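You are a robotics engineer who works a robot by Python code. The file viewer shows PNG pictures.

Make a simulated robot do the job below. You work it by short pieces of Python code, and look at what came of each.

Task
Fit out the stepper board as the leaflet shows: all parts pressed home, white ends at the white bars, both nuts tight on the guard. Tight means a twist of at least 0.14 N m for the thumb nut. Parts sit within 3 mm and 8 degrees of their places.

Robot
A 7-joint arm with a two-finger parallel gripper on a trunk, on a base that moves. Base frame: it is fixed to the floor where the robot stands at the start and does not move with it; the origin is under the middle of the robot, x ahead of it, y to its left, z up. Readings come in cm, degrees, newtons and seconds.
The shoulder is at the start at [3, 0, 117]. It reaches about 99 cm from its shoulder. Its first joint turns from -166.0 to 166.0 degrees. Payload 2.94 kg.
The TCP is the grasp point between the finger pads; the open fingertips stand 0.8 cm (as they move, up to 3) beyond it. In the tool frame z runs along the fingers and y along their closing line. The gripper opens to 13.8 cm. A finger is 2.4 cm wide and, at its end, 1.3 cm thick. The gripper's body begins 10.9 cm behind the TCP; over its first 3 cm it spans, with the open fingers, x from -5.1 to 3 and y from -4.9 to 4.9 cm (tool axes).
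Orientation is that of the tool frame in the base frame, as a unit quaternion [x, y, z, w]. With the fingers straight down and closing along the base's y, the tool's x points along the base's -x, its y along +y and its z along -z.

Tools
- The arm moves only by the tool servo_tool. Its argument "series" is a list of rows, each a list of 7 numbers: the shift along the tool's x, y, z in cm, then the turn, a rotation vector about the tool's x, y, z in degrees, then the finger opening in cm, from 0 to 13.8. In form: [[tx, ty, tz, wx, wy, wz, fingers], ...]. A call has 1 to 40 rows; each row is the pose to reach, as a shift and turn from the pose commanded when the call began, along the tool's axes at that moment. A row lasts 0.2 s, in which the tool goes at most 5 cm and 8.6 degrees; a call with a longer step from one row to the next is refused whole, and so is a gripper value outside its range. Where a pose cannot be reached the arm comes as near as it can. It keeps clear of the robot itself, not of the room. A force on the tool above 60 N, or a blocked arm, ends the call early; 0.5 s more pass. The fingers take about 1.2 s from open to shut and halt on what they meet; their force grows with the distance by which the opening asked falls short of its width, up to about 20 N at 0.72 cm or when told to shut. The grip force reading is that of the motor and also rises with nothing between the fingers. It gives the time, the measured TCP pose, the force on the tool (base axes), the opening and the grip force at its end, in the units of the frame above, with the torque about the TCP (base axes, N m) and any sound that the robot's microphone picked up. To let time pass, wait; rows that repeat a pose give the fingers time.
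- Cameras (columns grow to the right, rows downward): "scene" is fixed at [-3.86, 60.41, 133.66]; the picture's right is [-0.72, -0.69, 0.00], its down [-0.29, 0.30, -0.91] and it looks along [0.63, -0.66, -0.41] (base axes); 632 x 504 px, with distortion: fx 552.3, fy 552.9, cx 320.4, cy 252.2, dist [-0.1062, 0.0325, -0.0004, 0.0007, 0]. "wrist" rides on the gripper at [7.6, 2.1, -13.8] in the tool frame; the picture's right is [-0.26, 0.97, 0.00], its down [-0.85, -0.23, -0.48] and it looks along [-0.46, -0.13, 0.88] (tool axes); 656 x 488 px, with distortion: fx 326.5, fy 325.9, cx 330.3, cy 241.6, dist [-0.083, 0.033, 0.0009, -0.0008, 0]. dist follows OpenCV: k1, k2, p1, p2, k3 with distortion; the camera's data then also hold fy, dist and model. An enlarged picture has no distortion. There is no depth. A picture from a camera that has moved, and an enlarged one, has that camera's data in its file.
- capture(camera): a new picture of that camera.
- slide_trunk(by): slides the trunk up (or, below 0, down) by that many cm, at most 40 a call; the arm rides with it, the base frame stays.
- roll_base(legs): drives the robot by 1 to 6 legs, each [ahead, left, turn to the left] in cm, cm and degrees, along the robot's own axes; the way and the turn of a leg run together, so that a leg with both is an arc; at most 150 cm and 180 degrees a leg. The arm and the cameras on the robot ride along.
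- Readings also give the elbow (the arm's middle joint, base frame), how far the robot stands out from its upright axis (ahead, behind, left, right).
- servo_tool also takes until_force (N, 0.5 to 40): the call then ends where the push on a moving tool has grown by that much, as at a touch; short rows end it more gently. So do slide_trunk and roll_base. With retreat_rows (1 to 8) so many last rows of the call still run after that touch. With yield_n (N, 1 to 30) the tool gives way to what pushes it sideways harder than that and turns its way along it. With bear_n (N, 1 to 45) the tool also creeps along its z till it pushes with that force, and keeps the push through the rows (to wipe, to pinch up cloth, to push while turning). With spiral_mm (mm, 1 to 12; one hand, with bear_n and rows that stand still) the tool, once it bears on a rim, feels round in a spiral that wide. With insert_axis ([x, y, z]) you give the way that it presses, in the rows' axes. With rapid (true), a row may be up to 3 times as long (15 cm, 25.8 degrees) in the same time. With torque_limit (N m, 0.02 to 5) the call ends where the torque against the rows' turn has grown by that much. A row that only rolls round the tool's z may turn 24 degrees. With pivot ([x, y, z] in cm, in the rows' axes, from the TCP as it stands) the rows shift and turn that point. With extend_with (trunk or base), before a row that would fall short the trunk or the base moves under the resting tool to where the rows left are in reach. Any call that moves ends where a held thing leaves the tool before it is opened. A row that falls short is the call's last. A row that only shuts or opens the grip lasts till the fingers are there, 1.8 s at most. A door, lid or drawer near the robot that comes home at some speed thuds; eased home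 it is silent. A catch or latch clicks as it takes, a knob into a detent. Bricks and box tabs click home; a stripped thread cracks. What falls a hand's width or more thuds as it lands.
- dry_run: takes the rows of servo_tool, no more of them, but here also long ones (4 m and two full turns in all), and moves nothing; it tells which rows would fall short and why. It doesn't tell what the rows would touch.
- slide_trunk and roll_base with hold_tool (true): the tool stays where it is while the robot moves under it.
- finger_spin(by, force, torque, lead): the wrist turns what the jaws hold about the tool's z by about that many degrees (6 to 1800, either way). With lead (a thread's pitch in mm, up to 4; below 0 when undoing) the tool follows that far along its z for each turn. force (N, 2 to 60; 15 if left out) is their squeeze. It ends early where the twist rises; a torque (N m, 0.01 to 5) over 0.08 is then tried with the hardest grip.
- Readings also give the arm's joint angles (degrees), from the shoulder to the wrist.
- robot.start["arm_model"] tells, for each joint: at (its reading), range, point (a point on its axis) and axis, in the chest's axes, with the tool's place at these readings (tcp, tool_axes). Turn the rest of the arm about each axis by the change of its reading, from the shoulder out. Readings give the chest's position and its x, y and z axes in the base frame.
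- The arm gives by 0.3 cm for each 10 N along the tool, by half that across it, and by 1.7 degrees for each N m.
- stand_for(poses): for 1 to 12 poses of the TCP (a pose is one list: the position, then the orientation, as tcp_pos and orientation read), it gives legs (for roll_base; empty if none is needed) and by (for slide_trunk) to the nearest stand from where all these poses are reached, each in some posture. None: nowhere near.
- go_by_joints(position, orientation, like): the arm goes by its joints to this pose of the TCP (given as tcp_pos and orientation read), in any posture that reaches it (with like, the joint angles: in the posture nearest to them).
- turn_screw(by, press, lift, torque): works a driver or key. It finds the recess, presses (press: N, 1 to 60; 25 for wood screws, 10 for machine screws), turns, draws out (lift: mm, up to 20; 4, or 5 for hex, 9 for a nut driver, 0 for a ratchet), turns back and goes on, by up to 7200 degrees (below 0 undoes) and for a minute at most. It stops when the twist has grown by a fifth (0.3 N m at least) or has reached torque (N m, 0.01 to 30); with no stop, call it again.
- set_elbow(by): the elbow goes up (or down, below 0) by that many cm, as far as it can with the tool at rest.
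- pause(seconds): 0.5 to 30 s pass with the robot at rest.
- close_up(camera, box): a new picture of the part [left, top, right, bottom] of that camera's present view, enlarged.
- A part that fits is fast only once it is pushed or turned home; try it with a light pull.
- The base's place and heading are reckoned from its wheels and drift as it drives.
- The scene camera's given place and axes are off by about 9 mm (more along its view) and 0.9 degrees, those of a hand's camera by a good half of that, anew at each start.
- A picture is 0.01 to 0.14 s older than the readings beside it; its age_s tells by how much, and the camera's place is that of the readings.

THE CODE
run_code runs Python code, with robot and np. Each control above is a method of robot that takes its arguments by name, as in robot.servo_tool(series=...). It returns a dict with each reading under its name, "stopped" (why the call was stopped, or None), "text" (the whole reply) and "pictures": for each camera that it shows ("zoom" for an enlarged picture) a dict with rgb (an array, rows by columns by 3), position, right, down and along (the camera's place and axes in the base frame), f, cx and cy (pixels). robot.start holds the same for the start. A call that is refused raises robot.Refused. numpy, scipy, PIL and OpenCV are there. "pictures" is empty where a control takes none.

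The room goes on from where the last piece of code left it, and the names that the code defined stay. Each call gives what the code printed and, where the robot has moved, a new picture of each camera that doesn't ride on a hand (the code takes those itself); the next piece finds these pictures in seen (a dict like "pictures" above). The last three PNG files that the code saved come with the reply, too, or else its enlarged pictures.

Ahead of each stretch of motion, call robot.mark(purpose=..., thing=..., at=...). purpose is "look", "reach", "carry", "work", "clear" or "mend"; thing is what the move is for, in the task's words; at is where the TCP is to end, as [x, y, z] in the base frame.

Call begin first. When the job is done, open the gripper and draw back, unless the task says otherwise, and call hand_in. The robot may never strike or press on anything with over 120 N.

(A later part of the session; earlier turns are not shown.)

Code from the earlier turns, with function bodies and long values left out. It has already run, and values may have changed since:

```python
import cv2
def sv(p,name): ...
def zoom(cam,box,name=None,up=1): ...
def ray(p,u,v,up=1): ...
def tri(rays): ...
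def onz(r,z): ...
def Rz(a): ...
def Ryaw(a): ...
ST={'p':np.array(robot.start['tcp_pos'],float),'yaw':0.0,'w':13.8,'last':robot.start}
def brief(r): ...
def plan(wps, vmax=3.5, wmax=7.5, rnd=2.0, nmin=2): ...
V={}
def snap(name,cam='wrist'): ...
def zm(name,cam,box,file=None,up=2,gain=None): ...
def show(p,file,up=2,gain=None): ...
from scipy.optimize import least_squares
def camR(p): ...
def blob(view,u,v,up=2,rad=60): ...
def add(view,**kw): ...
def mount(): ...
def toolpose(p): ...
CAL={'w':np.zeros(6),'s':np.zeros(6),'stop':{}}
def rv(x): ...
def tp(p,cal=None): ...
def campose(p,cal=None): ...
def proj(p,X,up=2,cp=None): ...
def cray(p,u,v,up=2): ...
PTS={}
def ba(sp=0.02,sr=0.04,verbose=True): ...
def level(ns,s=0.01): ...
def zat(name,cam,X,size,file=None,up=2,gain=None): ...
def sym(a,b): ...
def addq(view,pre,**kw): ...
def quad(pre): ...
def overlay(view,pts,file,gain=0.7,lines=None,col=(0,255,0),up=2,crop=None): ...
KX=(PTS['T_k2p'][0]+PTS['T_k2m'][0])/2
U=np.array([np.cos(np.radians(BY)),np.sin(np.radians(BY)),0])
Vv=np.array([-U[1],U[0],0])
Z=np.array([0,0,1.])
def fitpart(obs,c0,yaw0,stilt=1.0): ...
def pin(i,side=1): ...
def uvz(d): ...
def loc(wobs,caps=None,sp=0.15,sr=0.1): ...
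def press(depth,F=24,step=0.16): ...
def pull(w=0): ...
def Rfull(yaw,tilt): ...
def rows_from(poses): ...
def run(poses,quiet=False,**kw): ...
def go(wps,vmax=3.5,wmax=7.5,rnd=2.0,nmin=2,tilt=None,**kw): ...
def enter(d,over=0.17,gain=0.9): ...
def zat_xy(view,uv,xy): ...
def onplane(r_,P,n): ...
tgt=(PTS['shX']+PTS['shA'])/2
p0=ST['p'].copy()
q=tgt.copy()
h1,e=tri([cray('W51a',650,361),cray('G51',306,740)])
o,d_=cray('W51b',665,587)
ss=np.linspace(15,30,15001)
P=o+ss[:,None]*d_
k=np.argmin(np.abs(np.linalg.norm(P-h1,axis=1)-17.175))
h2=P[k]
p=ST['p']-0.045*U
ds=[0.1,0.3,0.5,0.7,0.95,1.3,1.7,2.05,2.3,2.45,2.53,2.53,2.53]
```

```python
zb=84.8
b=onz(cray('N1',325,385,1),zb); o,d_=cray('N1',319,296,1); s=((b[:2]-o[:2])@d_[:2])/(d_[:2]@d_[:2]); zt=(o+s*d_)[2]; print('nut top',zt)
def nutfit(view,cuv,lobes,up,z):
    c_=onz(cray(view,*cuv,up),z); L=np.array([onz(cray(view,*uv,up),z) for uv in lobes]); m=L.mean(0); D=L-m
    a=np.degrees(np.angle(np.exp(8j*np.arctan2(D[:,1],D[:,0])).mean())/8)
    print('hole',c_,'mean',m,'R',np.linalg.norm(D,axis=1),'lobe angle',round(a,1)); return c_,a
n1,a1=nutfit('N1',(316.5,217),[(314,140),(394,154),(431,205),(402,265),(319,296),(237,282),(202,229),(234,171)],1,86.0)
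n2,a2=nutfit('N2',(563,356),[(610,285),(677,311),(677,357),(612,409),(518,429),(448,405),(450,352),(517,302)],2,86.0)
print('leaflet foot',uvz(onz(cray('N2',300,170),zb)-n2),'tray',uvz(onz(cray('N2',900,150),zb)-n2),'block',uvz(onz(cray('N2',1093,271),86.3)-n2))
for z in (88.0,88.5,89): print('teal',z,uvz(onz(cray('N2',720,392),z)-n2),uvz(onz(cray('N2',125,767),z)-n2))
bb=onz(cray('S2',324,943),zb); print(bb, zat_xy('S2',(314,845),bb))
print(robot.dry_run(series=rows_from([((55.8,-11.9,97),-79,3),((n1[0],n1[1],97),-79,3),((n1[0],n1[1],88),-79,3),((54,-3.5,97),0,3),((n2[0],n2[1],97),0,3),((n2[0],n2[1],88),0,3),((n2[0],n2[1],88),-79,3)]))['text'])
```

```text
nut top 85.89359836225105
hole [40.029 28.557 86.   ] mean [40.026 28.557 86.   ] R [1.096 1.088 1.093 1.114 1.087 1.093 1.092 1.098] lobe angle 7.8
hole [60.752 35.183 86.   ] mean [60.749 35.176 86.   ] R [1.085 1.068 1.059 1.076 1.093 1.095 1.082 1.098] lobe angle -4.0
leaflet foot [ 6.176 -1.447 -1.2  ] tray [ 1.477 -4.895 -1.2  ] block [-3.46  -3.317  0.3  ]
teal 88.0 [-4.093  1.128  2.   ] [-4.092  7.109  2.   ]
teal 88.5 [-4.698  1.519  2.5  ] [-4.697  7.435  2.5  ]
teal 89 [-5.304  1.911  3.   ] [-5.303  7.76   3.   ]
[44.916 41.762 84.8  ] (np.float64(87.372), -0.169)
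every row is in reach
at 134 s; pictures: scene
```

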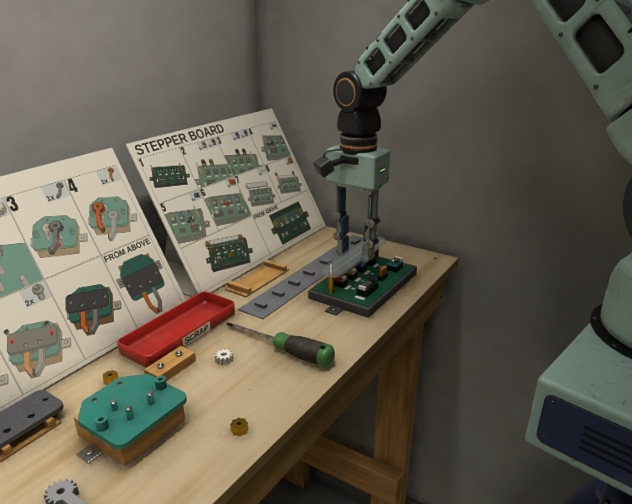

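```python
p=ST['p']-0.03*Vv
r=run([(p-0.1*Z,-79.05,0),(p-0.12*Z,-79.05,0)])
robot.mark(purpose='clear',thing='guard',at=[p[0],p[1],97])
r=run([(p-0.1*Z,-79.05,4.9)],quiet=True)
robot.mark(purpose='reach',thing='first thumb nut',at=[n1[0],n1[1],88.2])
q=n1.copy()
r=go([((p[0],p[1],95.3),-79.05,4.9),((p[0],p[1],97.5),-77,4.9),((50.5,2,97.5),-56,4.3),((q[0],q[1],94.0),-20,3.0),((q[0],q[1],89.9),-14.7,3.0)],vmax=3.8,wmax=8,rnd=2.0)
snap('WF53'); print(toolpose(V['WF53'])[0],r['elbow'])
zat('G53','scene',n1+[0,0,2.0],90,'a.png',gain=0.7)
zat('W53a','wrist',n1,180,'b.png',gain=0.8)
zat('G53c','scene',tgt+[0,0.5,0.5],90,'c.png',up=1,gain=0.7)
```

```text
t 134.9 tcp [55.9, -11.81, 93.52] yaw -79.04 zax [ 0.002 -0.001 -1.   ] F [-1.3, -1.6, 4.3] T [0.19, 0.05, 0.08] w 4.0 ff 19.8 stop None
   cmd [ 55.76  -11.946  93.3  ] -79.05 j [21.6, 41.6, 12.8, 91.7, -11.6, 47.9, 74.9] chest [-0.08, 0.04, 116.88] {"joints allow a turn about the tool's z of": [140.0, -280.0]}
t 139.7 tcp [40.12, 28.78, 89.93] yaw -14.82 zax [-0.002 -0.002 -1.   ] F [-0.6, 0.0, 0.1] T [0.0, -0.01, -0.01] w 3.02 ff 0.0 stop None
   cmd [40.029 28.557 89.9  ] -14.7 j [-15.7, 39.8, 27.9, 108.7, -28.6, 38.7, 75.7] chest [-0.04, 0.03, 116.9] {"joints allow a turn about the tool's z of": [170.0, -280.0]}
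[40.067 28.712 90.018] [27.08, 8.46, 142.65]
at 140 s; pictures: scene, a.png, b.png, c.png
```

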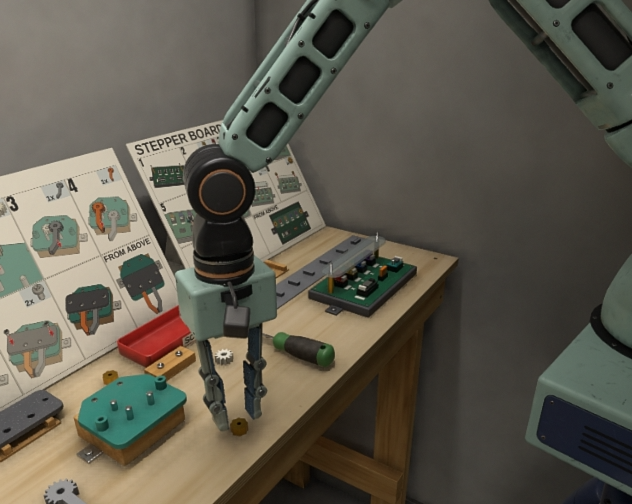

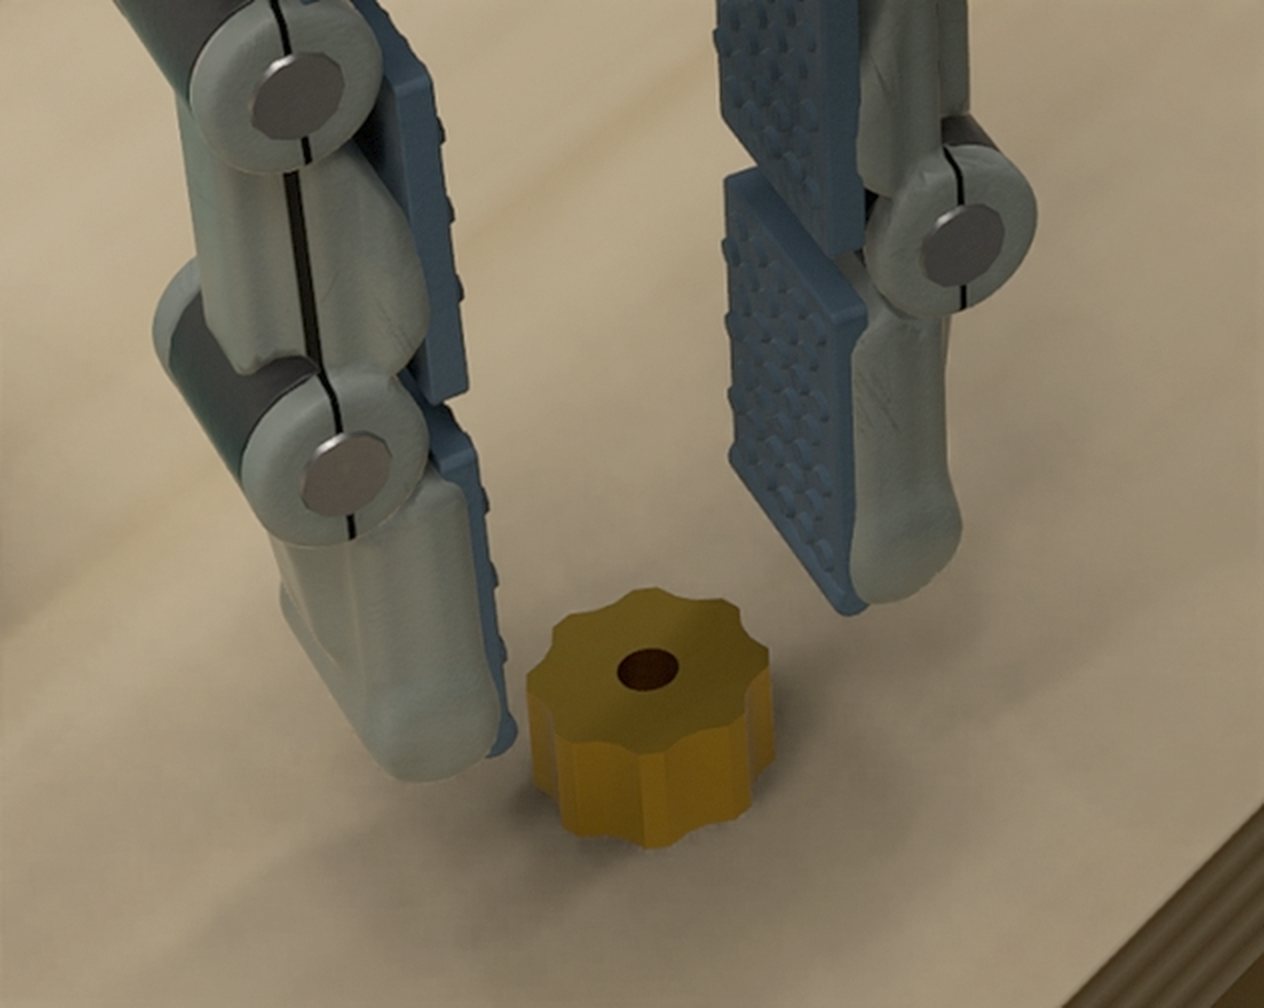

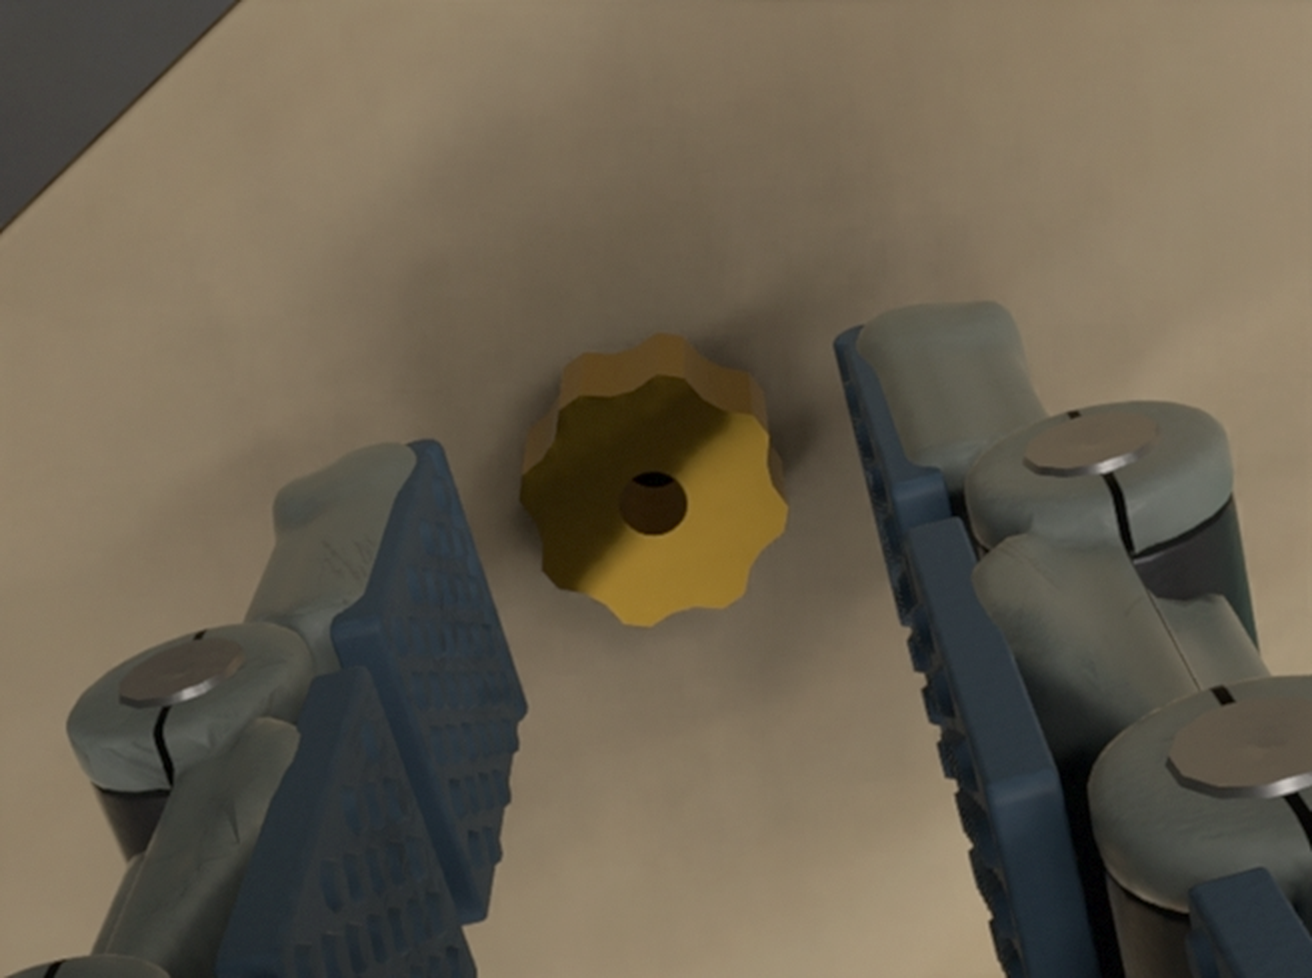

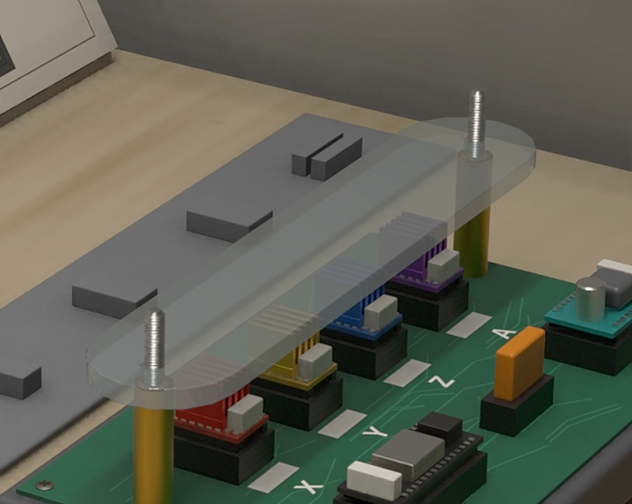

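```python
def locnut(obs,caps,c0,a0,sp=0.15,sr=0.1,wobs=()):
    # obs: (view, lobe index or None, dz, u, v); unknown: stop correction, caps y/z, nut top centre, lobe angle, R, H, tilt
    key=tuple(V[obs[0][0]]['tcp'])
    def f(x):
        cal=dict(CAL); cal['stop']=dict(CAL['stop']); cal['stop'][key]=x[:6]; res=[]
        Rn=rv([x[14],x[15],0])
        for v,k,bot,a,b in obs:
            P=np.zeros(3) if k is None else x[12]*(Rz(x[11]+45*k)@[1,0,0])
            X=x[8:11]+Rn@(P-bot*x[13]*Z)
            res+=list((proj(V[v],X,2,campose(V[v],cal))-[a,b])/(1.2 if k is None else 2.0))
        for v,n,a,b in wobs:
            res+=list((proj(V[v],PTS[n],2,campose(V[v],cal))-[a,b])/1.5)
        for v,s,a,b in caps:
            t,Rt=tp(V[v],cal); cp=campose(V[v],cal); sx=np.sign((cp[0]-t)@Rt[:,0]); X=t+Rt@[sx*KX,s*x[6],x[7]]
            res+=list((proj(V[v],X,2,cp)-[a,b])/1.5)
        res+=list(x[:6]/np.array([sp]*3+[sr]*3))+[(x[6]-2.3)/3,(x[7]+0.6)/0.1,(x[12]-1.09)/0.02,(x[13]-1.2)/0.1,x[14]/0.7,x[15]/0.7]
        return np.array(res)
    s=least_squares(f,np.r_[np.zeros(6),2.6,-0.6,c0,a0,1.09,1.2,0,0]); CAL['stop'][key]=s.x[:6]
    sd=np.sqrt(np.diag(np.linalg.pinv(s.jac.T@s.jac)))
    t,Rt=tp(V[obs[0][0]]); x=s.x
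    print('corr',x[:6],'cap',x[6:8],'res',(s.fun[:-12]*1.6).round(0))
    print('nut',x[8:11],sd[8:11],'ang,R,H,tilt',x[11:],'tcp',t,'zax',Rt[:,2],'nut top in tool',Rt.T@(x[8:11]-t))
    return t,Rt,x[8:11],x[11]
def lobes(view,c_,a,uvs,bot=0):
    out=[]
    for uv in uvs:
        e=[np.linalg.norm(proj(view,c_+1.09*(Rz(a+45*k)@[1,0,0])-bot*1.2*Z)-proj(view,c_)-(np.array(uv)-CUV[view])) for k in range(8)]
        out.append((view,int(np.argmin(e)),bot,*uv))
    return out
CUV={'G53':np.array([647,669]),'W53a':np.array([653,503])}
obs=[(v,None,0,*CUV[v]) for v in CUV]+lobes('W53a',n1,a1,[(668,377),(761,423),(786,518),(733,602),(639,626),(550,580),(521,489),(569,401)])+lobes('W53a',n1,a1,[(668,335),(758,379),(574,359)],1)+lobes('G53',n1,a1,[(650,753),(565,739),(527,682),(768,657),(729,604),(646,589)])+lobes('G53',n1,a1,[(656,847)],1)
t,Rt,nc,na=locnut(obs,[('W53a',1,1092,441),('W53a',-1,182,670),('G53',1,346,475),('G53',-1,961,246)],n1,a1)
```

```text
corr [ 0.07   0.    -0.049  0.043 -0.017 -0.009] cap [ 2.899 -0.57 ] res [ 1.  1.  1.  1.  1. -1. -1.  1. -0.  0.  1. -2. -1. -1.  0. -1. -1. -1.
 -0.  1.  2. -1. -2.  2.  0.  0.  1.  0. -1. -1. -1.  0.  0. -0.  1. -1.
 -2. -1.  1.  1. -0.  0.  1.  1. -1.  0. -0. -0.]
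nut [40.17  28.465 85.876] [0.09  0.065 0.097] ang,R,H,tilt [ 8.281  1.095  1.098  0.355 -0.178] tcp [40.137 28.712 89.969] zax [-0.003  0.    -1.   ] nut top in tool [-0.105 -0.228  4.093]
at 140 s; pictures: none, as the robot has not moved
```

```python
ST['p']=t.copy(); n1=nc.copy()
p=n1+2.36*Z
r=go([(p+1.0*Z,-14.3,3.0),(p,-14.3,3.0)],vmax=0.6,rnd=0.3,nmin=3)
snap('WF54')
zat('G54','scene',n1+[0,0,1.3],90,'a.png',up=1,gain=0.7)
zat('W54a','wrist',n1,180,'b.png',gain=0.8)
t,Rt=tp(V['WF54'])
overlay('W54a',[t+Rt@[0,0,2.36]],'b.png',gain=0.8,lines=[[t+Rt@[1.095*np.cos(a),1.095*np.sin(a),2.36] for a in np.linspace(0,2*np.pi,60)]],crop=(250,200,1150,800))
print(proj('W54a',t+Rt@[0,0,2.36])-[250,200])
```

```text
t 141.1 tcp [40.25, 28.4, 88.17] yaw -14.36 zax [ 0.002 -0.    -1.   ] F [-0.6, 0.6, -0.1] T [0.02, 0.0, -0.02] w 3.02 ff 0.1 stop None
   cmd [40.17  28.465 88.236] -14.3 j [-16.3, 41.7, 26.4, 108.9, -29.9, 36.4, 75.8] chest [-0.04, 0.04, 116.9] {"joints allow a turn about the tool's z of": [170.0, -270.0]}
[377.566 299.045]
at 141 s; pictures: scene, a.png, b.png
```

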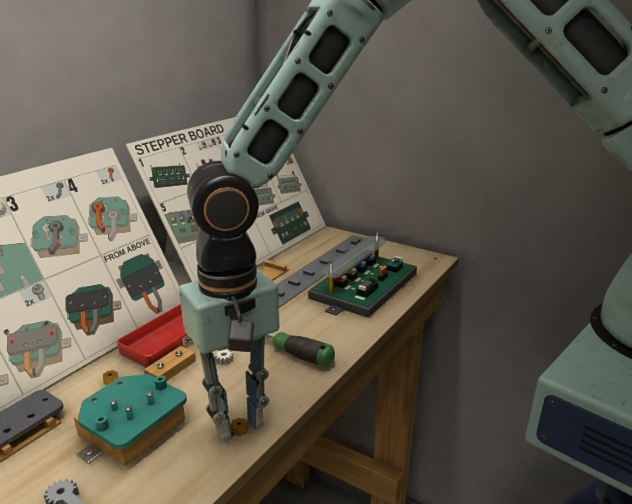

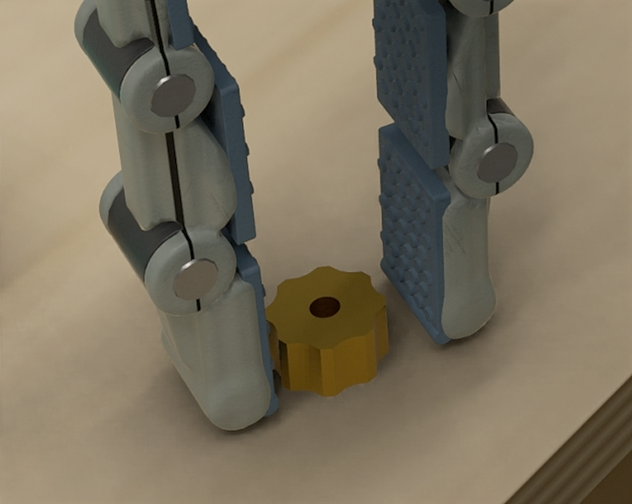

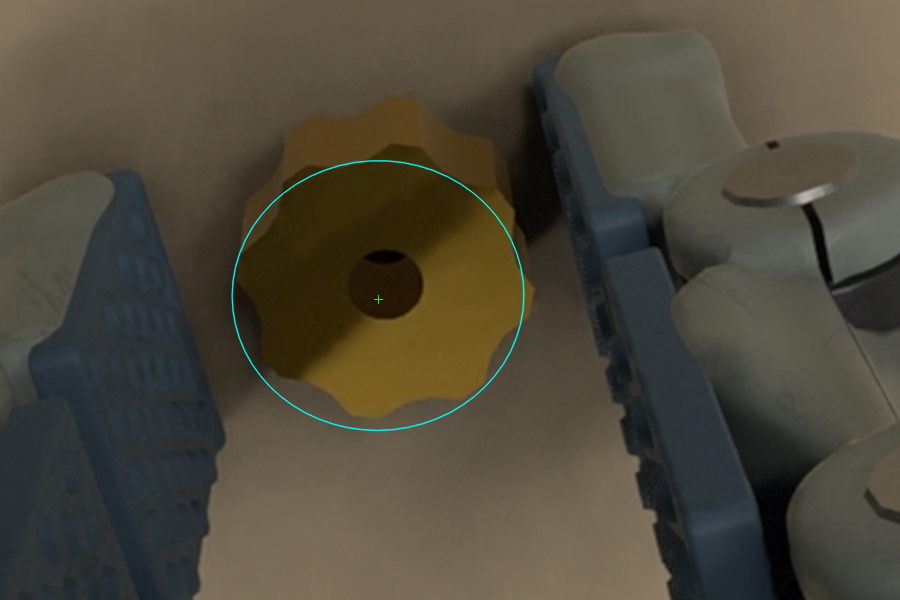

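```python
t,Rt=loc([('W54a',n1,636,485)],[('W54a',1,1041,370),('G54',1,392,558),('G54',-1,995,323)])
e=Rt.T@(n1-t); print(e)
assert np.hypot(e[0],e[1])<0.25
p=ST['p']+Rt@[e[0]*0.9,e[1]*0.8,0]
r=run([(p,-14.3,3.0),(p,-14.3,3.0)]+[(p,-14.3,0)]*3)
snap('WF55')
zat('G55','scene',n1+[0,0,1.3],90,'a.png',up=1,gain=0.7)
zat('W55a','wrist',n1,180)
t,Rt=tp(V['WF55'])
overlay('W55a',[t+Rt@[0,0,e[2]]],'b.png',gain=0.8,lines=[[t+Rt@[1.095*np.cos(a),1.095*np.sin(a),e[2]] for a in np.linspace(0,2*np.pi,60)]],crop=(250,200,1150,800))
```

```text
corr [ 0.078  0.075  0.074  0.022 -0.024  0.015] cap y,z [ 2.906 -0.542] res [ 1.  0.  0. -0. -1. -0. -1.  0.]
true tcp [40.239 28.345 88.223] tip [40.236 28.345 85.134] yaw -14.22 zax [-0.001  0.    -1.   ] cmd-true [-0.068  0.12   0.013]
[0.094 0.1   2.347]
t 142.5 tcp [40.24, 28.42, 88.15] yaw -14.36 zax [ 0.002 -0.    -1.   ] F [0.4, 0.1, 0.1] T [0.0, -0.03, -0.02] w 2.2 ff 20.4 stop None
   cmd [40.108 28.564 88.236] -14.3 j [-16.4, 41.7, 26.4, 108.9, -29.9, 36.4, 75.9] chest [-0.04, 0.04, 116.9] {'mean force': [0.09, -0.08, 0.03], "joints allow a turn about the tool's z of": [170.0, -270.0]}
at 143 s; pictures: scene, a.png, b.png
```

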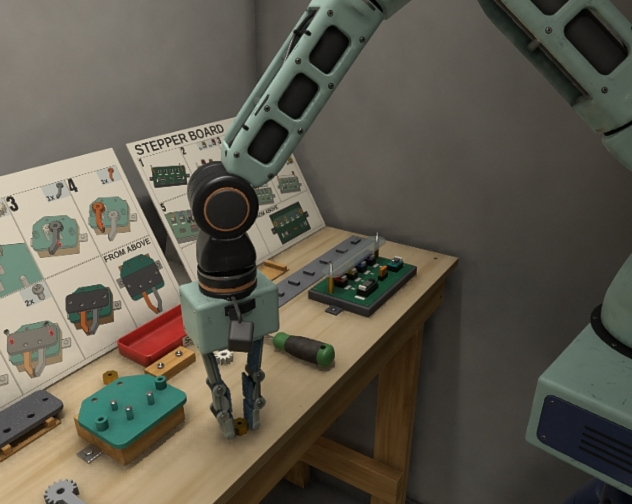

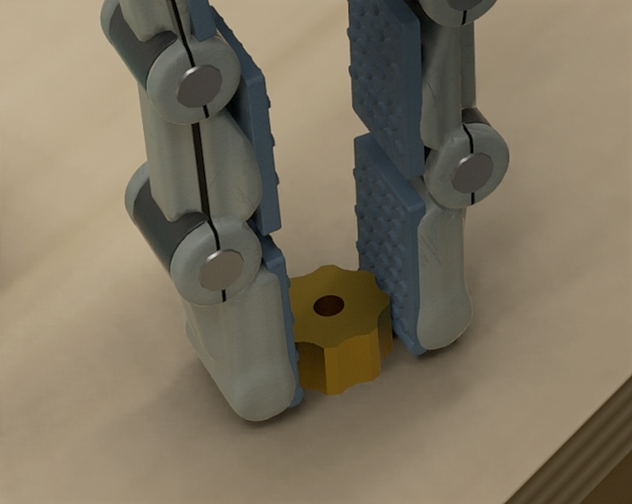

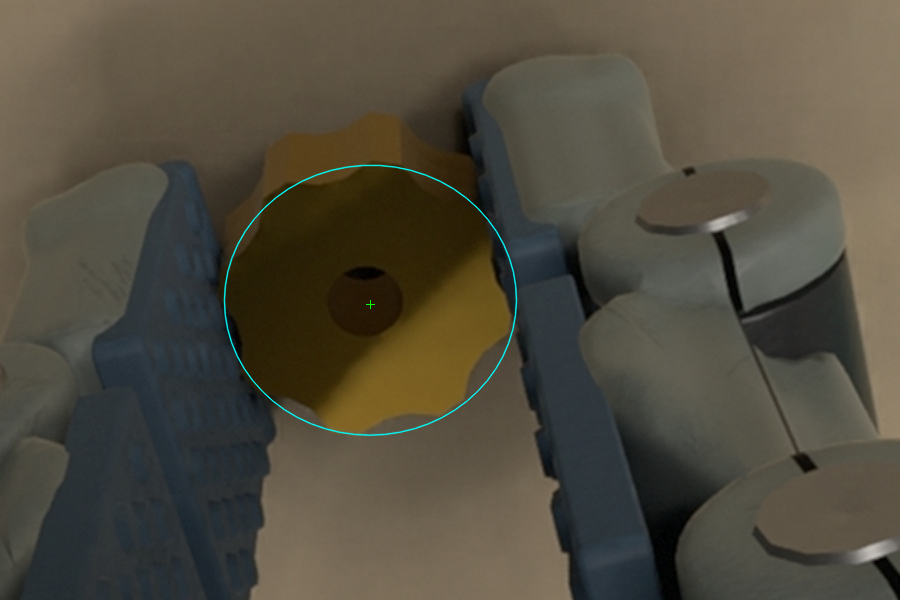

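```python
tgt=PTS['postA'].copy(); tgt[2]=92.33
robot.mark(purpose='carry',thing='first thumb nut',at=[tgt[0],tgt[1],95.7])
p0=ST['p'].copy(); q=tgt+[-0.05,0.05,0]
r=go([((p0[0],p0[1],93.5),-14.3,0),((47.5,7.5,98.6),-4,0),((q[0],q[1],98.6),10.9,0),((q[0],q[1],96.2),10.9,0)],vmax=3.8,rnd=2.2)
snap('WF56'); print(toolpose(V['WF56'])[0],r['elbow'])
zat('G56','scene',tgt+[0,0,1.2],56,'a.png',gain=0.7)
zat('W56a','wrist',tgt+[0,0,-3],260,'b.png',gain=0.7)
```

```text
t 146.5 tcp [57.28, -20.6, 96.01] yaw 11.14 zax [ 0.002 -0.002 -1.   ] F [0.3, -0.1, 0.1] T [0.01, -0.01, 0.02] w 2.2 ff 19.8 stop None
   cmd [ 57.377 -20.297  96.2  ] 10.9 j [41.5, 48.3, 33.2, 81.4, -28.7, 58.7, -13.3] chest [-0.03, 0.04, 116.9] {"joints allow a turn about the tool's z of": [240.0, -180.0]}
[ 57.235 -20.712  96.083] [25.59, -17.59, 138.77]
at 147 s; pictures: scene, a.png, b.png
```

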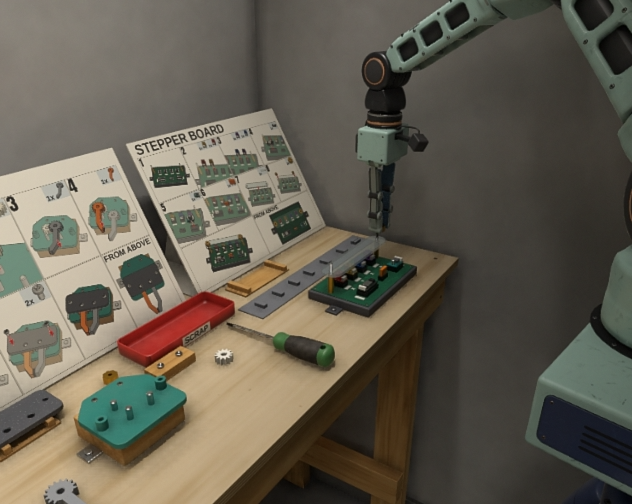

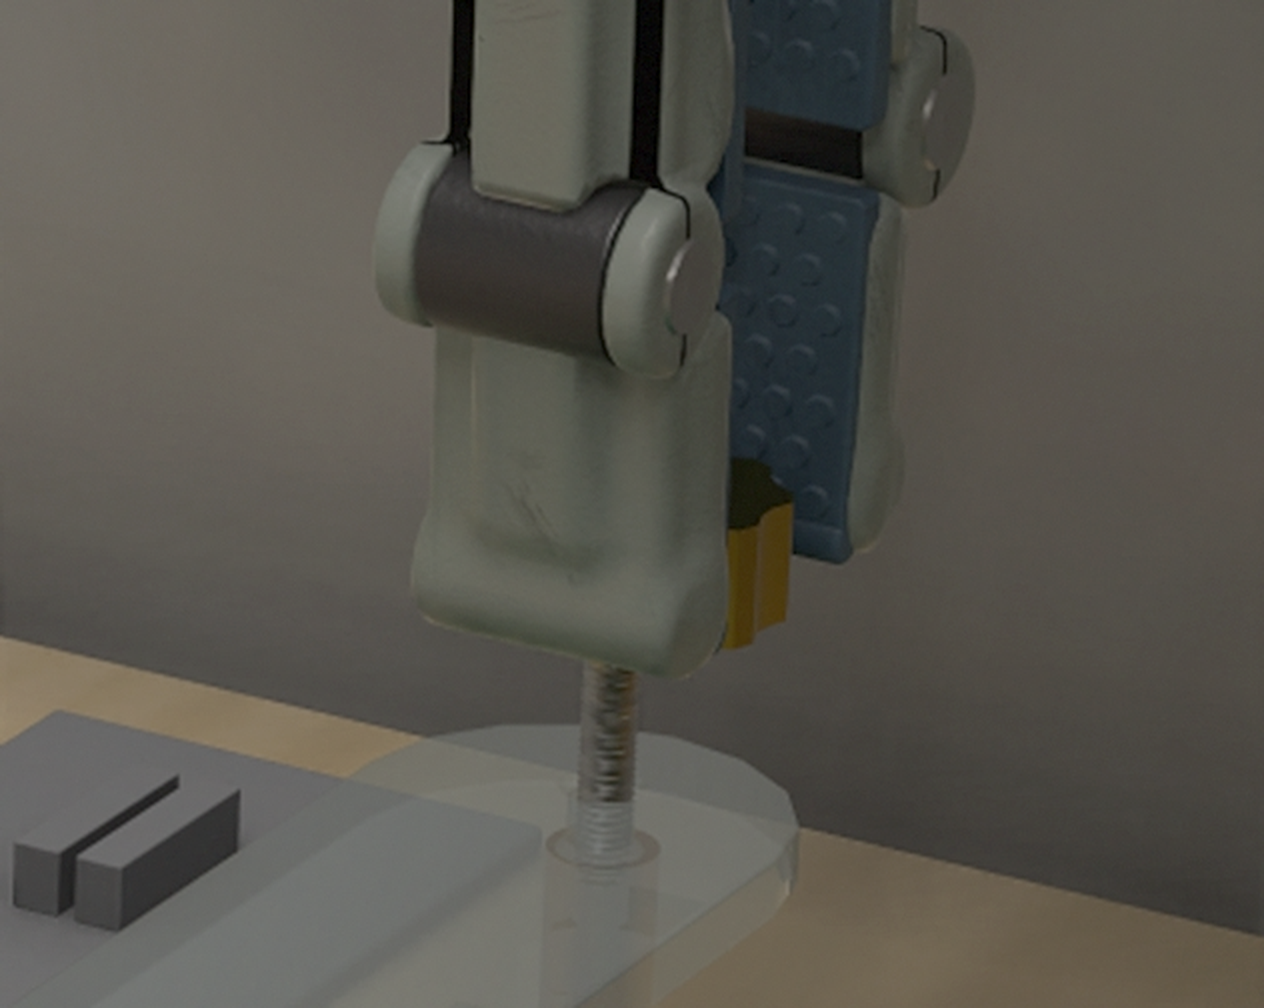

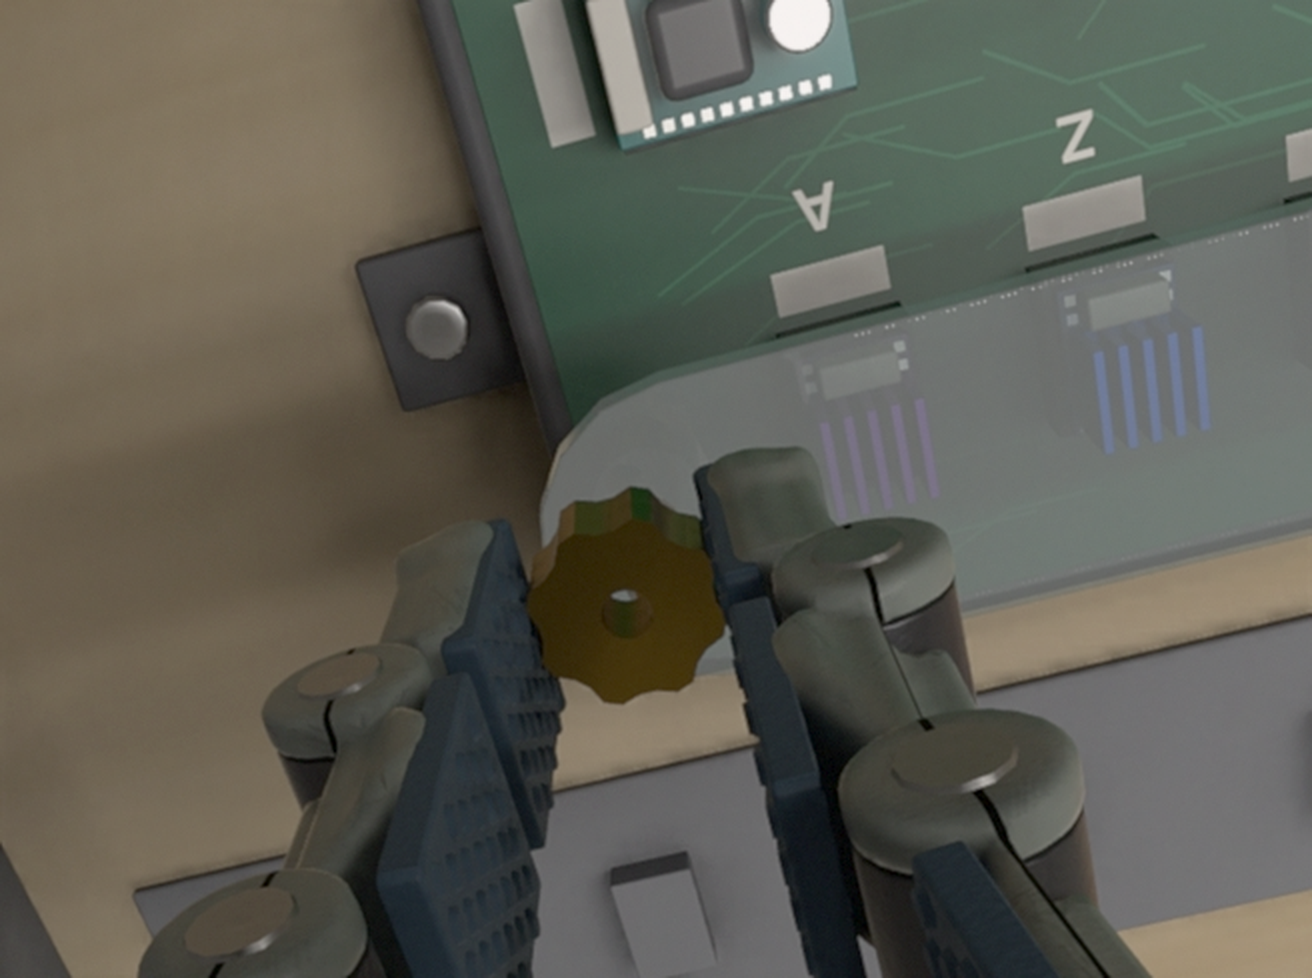

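```python
t,Rt=loc([('W56a','barA',*blob('W56a',831,281)[0]),('W56a','barZ',*blob('W56a',1084,213)[0]),('W56a','boltA',436,330),('W56a','mat3',136,892)],[('W56a',1,858,544),('W56a',-1,339,675),('G56',1,693,288),('G56',-1,948,120)])
ntop=onplane(cray('W56a',627,613),t+Rt@[0,0,2.35],Rt[:,2]); e=Rt.T@(ntop-t); print('nut in tool',e)
nb=t+Rt@(e+[0,0,1.1]); d=uvz(nb-tgt); print(d); print(proj('G56',PTS['shA']),proj('G56',PTS['postA']))
```

```text
corr [-0.095  0.14  -0.041  0.032 -0.156 -0.047] cap y,z [ 2.428 -0.592] res [ 1.  1. -0.  1.  2. -1. -1.  1.  1. -1.  1. -1. -1. -1. -1.  1.]
true tcp [ 57.14  -20.572  96.042] tip [ 57.151 -20.575  93.004] yaw 11.09 zax [ 0.004 -0.001 -1.   ] cmd-true [0.238 0.274 0.158]
nut in tool [ 0.048 -0.026  2.35 ]
[-0.361 -0.198  0.262]
[603.446 845.397] [612.995 640.354]
at 147 s; pictures: none, as the robot has not moved
```

```python
p=ST['p']-0.92*(d[0]*U+d[1]*Vv)-0.1*Z
r=go([(p,10.9,0)],vmax=1,nmin=3)
def autoloc(tag,centre,bars,size=260):
    snap('WF'+tag); v='W'+tag+'a'; zat(v,'wrist',centre,size); out=[]
    for b_ in bars:
        uv=proj(v,PTS[b_]); (u2,v2),n=blob(v,*uv); out.append((v,b_,u2,v2)); print(b_,uv.round(),round(u2),round(v2),n)
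    return out
wo=autoloc('57',tgt+[0,0,-3],['barA','barZ'])
zat('G57','scene',tgt+[0,0,1.2],56,'a.png',gain=0.6)
def track(v0,v1,uv,r_=28):
    a=V[v0]['rgb'].astype(np.float32); b=V[v1]['rgb'].astype(np.float32); u,v=int(uv[0]/2),int(uv[1]/2)
    T=a[v-r_:v+r_,u-r_:u+r_]; m=cv2.matchTemplate(b,T,cv2.TM_CCOEFF_NORMED); _,sc,_,(x_,y_)=cv2.minMaxLoc(m)
    dx=(m[y_,x_-1]-m[y_,x_+1])/(2*(m[y_,x_-1]-2*m[y_,x_]+m[y_,x_+1])); dy=(m[y_-1,x_]-m[y_+1,x_])/(2*(m[y_-1,x_]-2*m[y_,x_]+m[y_+1,x_]))
    out=(uv[0]+2*(x_+dx+r_-u),uv[1]+2*(y_+dy+r_-v)); print('track',np.round(out,1),round(sc,2)); return out
t,Rt=loc(wo,[('W57a',1,*track('W56a','W57a',(858,544))),('W57a',-1,*track('W56a','W57a',(339,675))),('G57',1,*track('G56','G57',(693,288))),('G57',-1,*track('G56','G57',(948,120)))])
nb=t+Rt@(e+[0,0,1.1]); d=uvz(nb-tgt); print(d)
```

```text
t 147.5 tcp [57.84, -20.21, 95.95] yaw 11.14 zax [ 0.002 -0.002 -1.   ] F [0.1, 0.1, 0.0] T [-0.01, 0.03, 0.01] w 2.2 ff 19.2 stop None
   cmd [ 57.669 -20.056  96.1  ] 10.9 j [40.8, 48.8, 33.1, 80.4, -28.6, 59.1, -13.0] chest [-0.04, 0.04, 116.9] {"joints allow a turn about the tool's z of": [230.0, -180.0]}
barA [847. 274.] 844 283 1304
barZ [1103.  204.] 1100 214 1403
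track [899.1 581.9] 0.98
track [379.7 713.2] 0.99
track [618.7 282.7] 0.99
track [876.1 116.5] 0.98
corr [-0.153  0.021  0.004  0.036 -0.088 -0.033] cap y,z [ 2.427 -0.602] res [ 1.  1.  0.  1.  1. -0.  1. -1. -1. -1. -1.  1.]
true tcp [ 57.647 -20.218  96.035] tip [ 57.658 -20.214  93.007] yaw 11.07 zax [ 0.004  0.001 -1.   ] cmd-true [0.022 0.162 0.065]
[0.205 0.061 0.255]
at 148 s; pictures: scene, a.png
```

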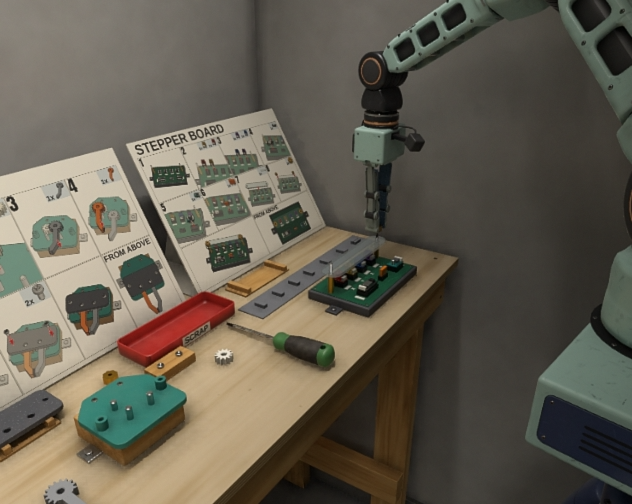

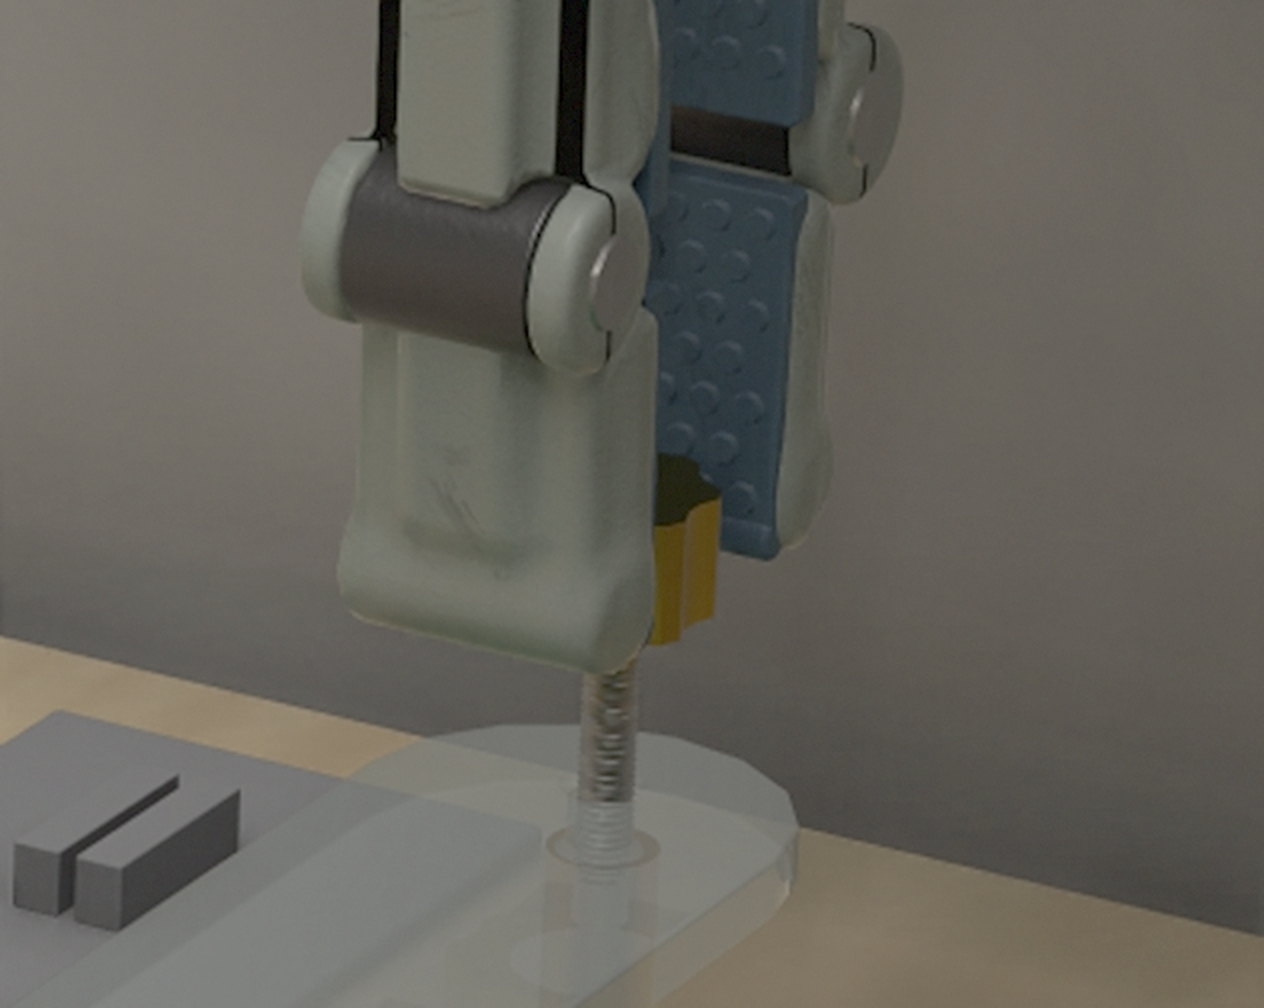

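```python
p0=ST['p'].copy(); p=p0-0.75*(d[0]*U+d[1]*Vv)-0.12*Z
r=run([(p0+(p-p0)*s,10.9,0) for s in (0.33,0.67,1,1)])
wo=autoloc('58',tgt+[0,0,-3],['barA','barZ'])
zat('G58','scene',tgt+[0,0,1.2],56)
t,Rt=loc(wo,[('W58a',1,*track('W56a','W58a',(858,544))),('W58a',-1,*track('W56a','W58a',(339,675))),('G58',1,*track('G56','G58',(693,288))),('G58',-1,*track('G56','G58',(948,120)))])
nb=t+Rt@(e+[0,0,1.1]); d=uvz(nb-tgt); print(d)
show(V['G58'],'a.png',1,0.6)
```

```text
t 148.4 tcp [57.62, -20.19, 95.97] yaw 11.14 zax [ 0.002 -0.002 -1.   ] F [0.2, -0.1, 0.0] T [-0.02, 0.02, 0.0] w 2.2 ff 19.4 stop None
   cmd [ 57.526 -20.13   95.98 ] 10.9 j [40.9, 48.6, 33.1, 80.8, -28.6, 58.9, -12.9] chest [-0.03, 0.04, 116.9] {"joints allow a turn about the tool's z of": [230.0, -180.0]}
barA [844. 275.] 835 282 1298
barZ [1100.  205.] 1090 213 1392
track [888.3 569.2] 0.98
track [369.3 700.3] 0.98
track [632.3 291.7] 0.99
track [890.  124.4] 0.98
corr [-0.141  0.094  0.029  0.085 -0.14  -0.075] cap y,z [ 2.428 -0.597] res [ 1.  1.  1.  1.  2. -1.  1. -1. -1. -1. -1.  1.]
true tcp [ 57.5   -20.218  96.001] tip [ 57.51  -20.218  92.968] yaw 11.07 zax [ 0.003 -0.    -1.   ] cmd-true [ 0.026  0.088 -0.021]
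[0.059 0.085 0.221]
at 148 s; pictures: scene, a.png
```

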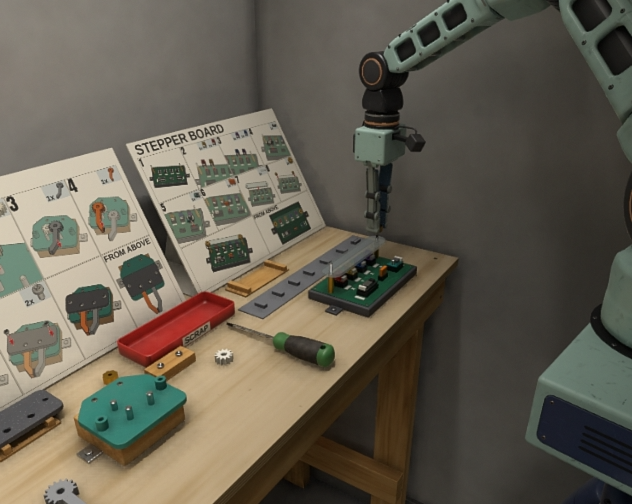

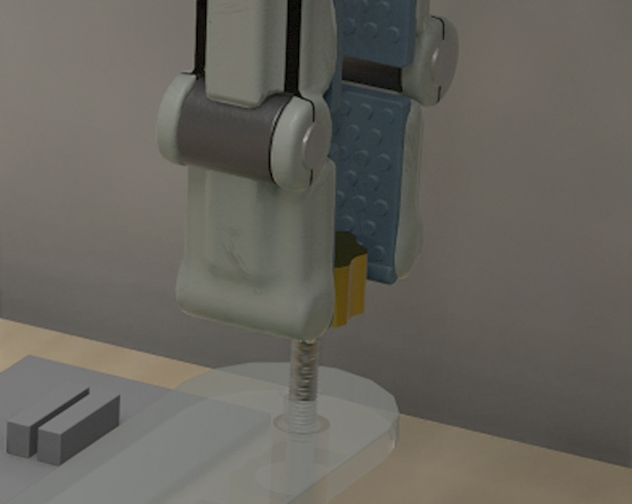

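```python
r=enter(d,over=0.25,gain=0.8)
def chk(tag):
    wo=autoloc(tag,tgt+[0,0,-3],['barA','barZ']); w_='W'+tag+'a'; g_='G'+tag
    zat(g_,'scene',tgt+[0,0,1.2],56)
    t,Rt=loc(wo,[(w_,1,*track('W56a',w_,(858,544))),(w_,-1,*track('W56a',w_,(339,675))),(g_,1,*track('G56',g_,(693,288))),(g_,-1,*track('G56',g_,(948,120)))])
    nb=t+Rt@(e+[0,0,1.1]); d=uvz(nb-tgt); print(d); return d
d=chk('59')
show(V['G59'],'a.png',1,0.6); zat('W59b','wrist',tgt+[0,0,1],100,'b.png',up=1,gain=0.6)
```

```text
t 149.9 tcp [57.72, -20.3, 95.57] yaw 11.14 zax [ 0.002 -0.002 -1.   ] F [-0.8, -0.2, 1.0] T [-0.01, 0.0, 0.0] w 2.2 ff 19.9 stop None
   cmd [ 57.493 -20.206  95.509] 10.9 j [40.8, 49.0, 32.9, 80.7, -28.7, 58.6, -12.9] chest [-0.05, 0.04, 116.9] {'mean force': [-0.25, -0.3, 0.42], "joints allow a turn about the tool's z of": [230.0, -180.0]}
barA [847. 272.] 844 282 1341
barZ [1106.  201.] 1104 211 1444
track [889.2 566.5] 0.98
track [369.7 697.8] 0.98
track [632.2 331.2] 0.99
track [889.5 162.2] 0.97
corr [-0.156  0.022 -0.049  0.022 -0.107 -0.039] cap y,z [ 2.428 -0.594] res [ 1.  1.  0.  1.  2. -1.  1. -1. -1. -2. -1.  1.]
true tcp [ 57.541 -20.302  95.62 ] tip [ 57.548 -20.301  92.584] yaw 11.01 zax [ 0.002  0.    -1.   ] cmd-true [-0.048  0.096 -0.111]
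[ 0.08  -0.003 -0.16 ]
at 150 s; pictures: scene, a.png, b.png
```

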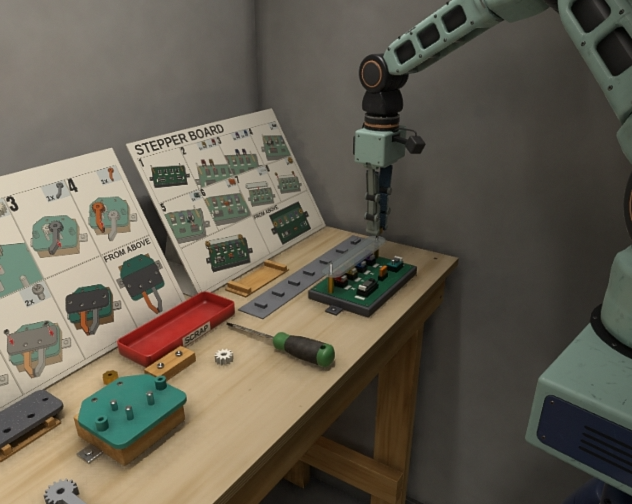

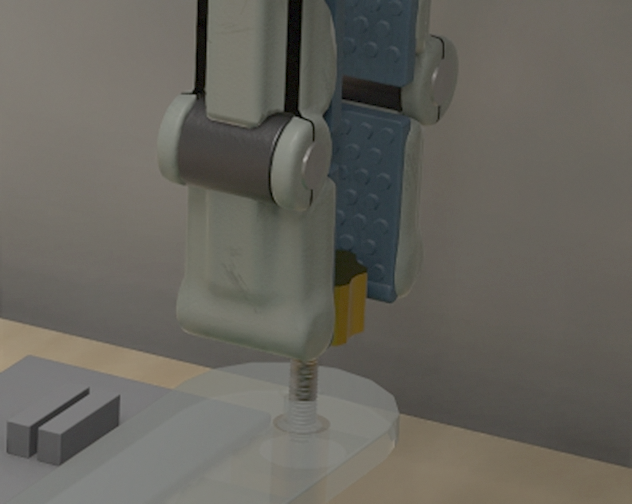

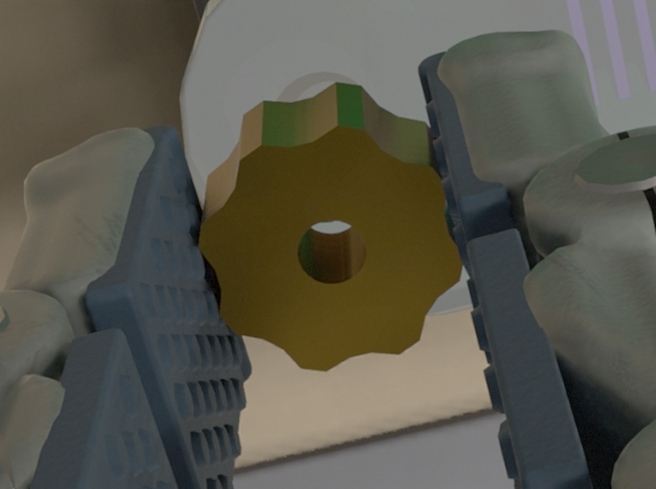

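```python
robot.mark(purpose='work',thing='first thumb nut',at=[tgt[0],tgt[1],94.45])
p=ST['p']-0.04*U
r=run([(p-d_*Z,10.9,0) for d_ in (0.08,0.16,0.16,0.16)])
d=chk('60')
```

```text
t 150.8 tcp [57.52, -20.3, 95.28] yaw 11.14 zax [ 0.002 -0.002 -1.   ] F [1.0, 0.4, -1.2] T [0.03, 0.01, -0.02] w 2.2 ff 19.4 stop None
   cmd [ 57.454 -20.213  95.349] 10.9 j [40.9, 49.0, 32.9, 81.2, -28.8, 58.2, -12.9] chest [-0.03, 0.04, 116.9] {'mean force': [1.2, -0.32, -0.4], "joints allow a turn about the tool's z of": [240.0, -180.0]}
barA [850. 267.] 840 276 1355
barZ [1111.  196.] 1102 206 1450
track [883.8 548.9] 0.97
track [364.8 679.7] 0.98
track [643.  360.1] 0.99
track [899.7 190.5] 0.97
corr [-0.145  0.107 -0.006  0.029 -0.09  -0.034] cap y,z [ 2.427 -0.593] res [ 1.  1.  0.  1.  1. -1.  1. -0. -1. -1. -1.  1.]
true tcp [ 57.411 -20.297  95.399] tip [ 57.423 -20.296  92.362] yaw 11.02 zax [ 0.004  0.    -1.   ] cmd-true [ 0.043  0.083 -0.05 ]
[-0.041  0.025 -0.381]
at 151 s; pictures: scene, 357_zoom.png, 358_zoom.png
```

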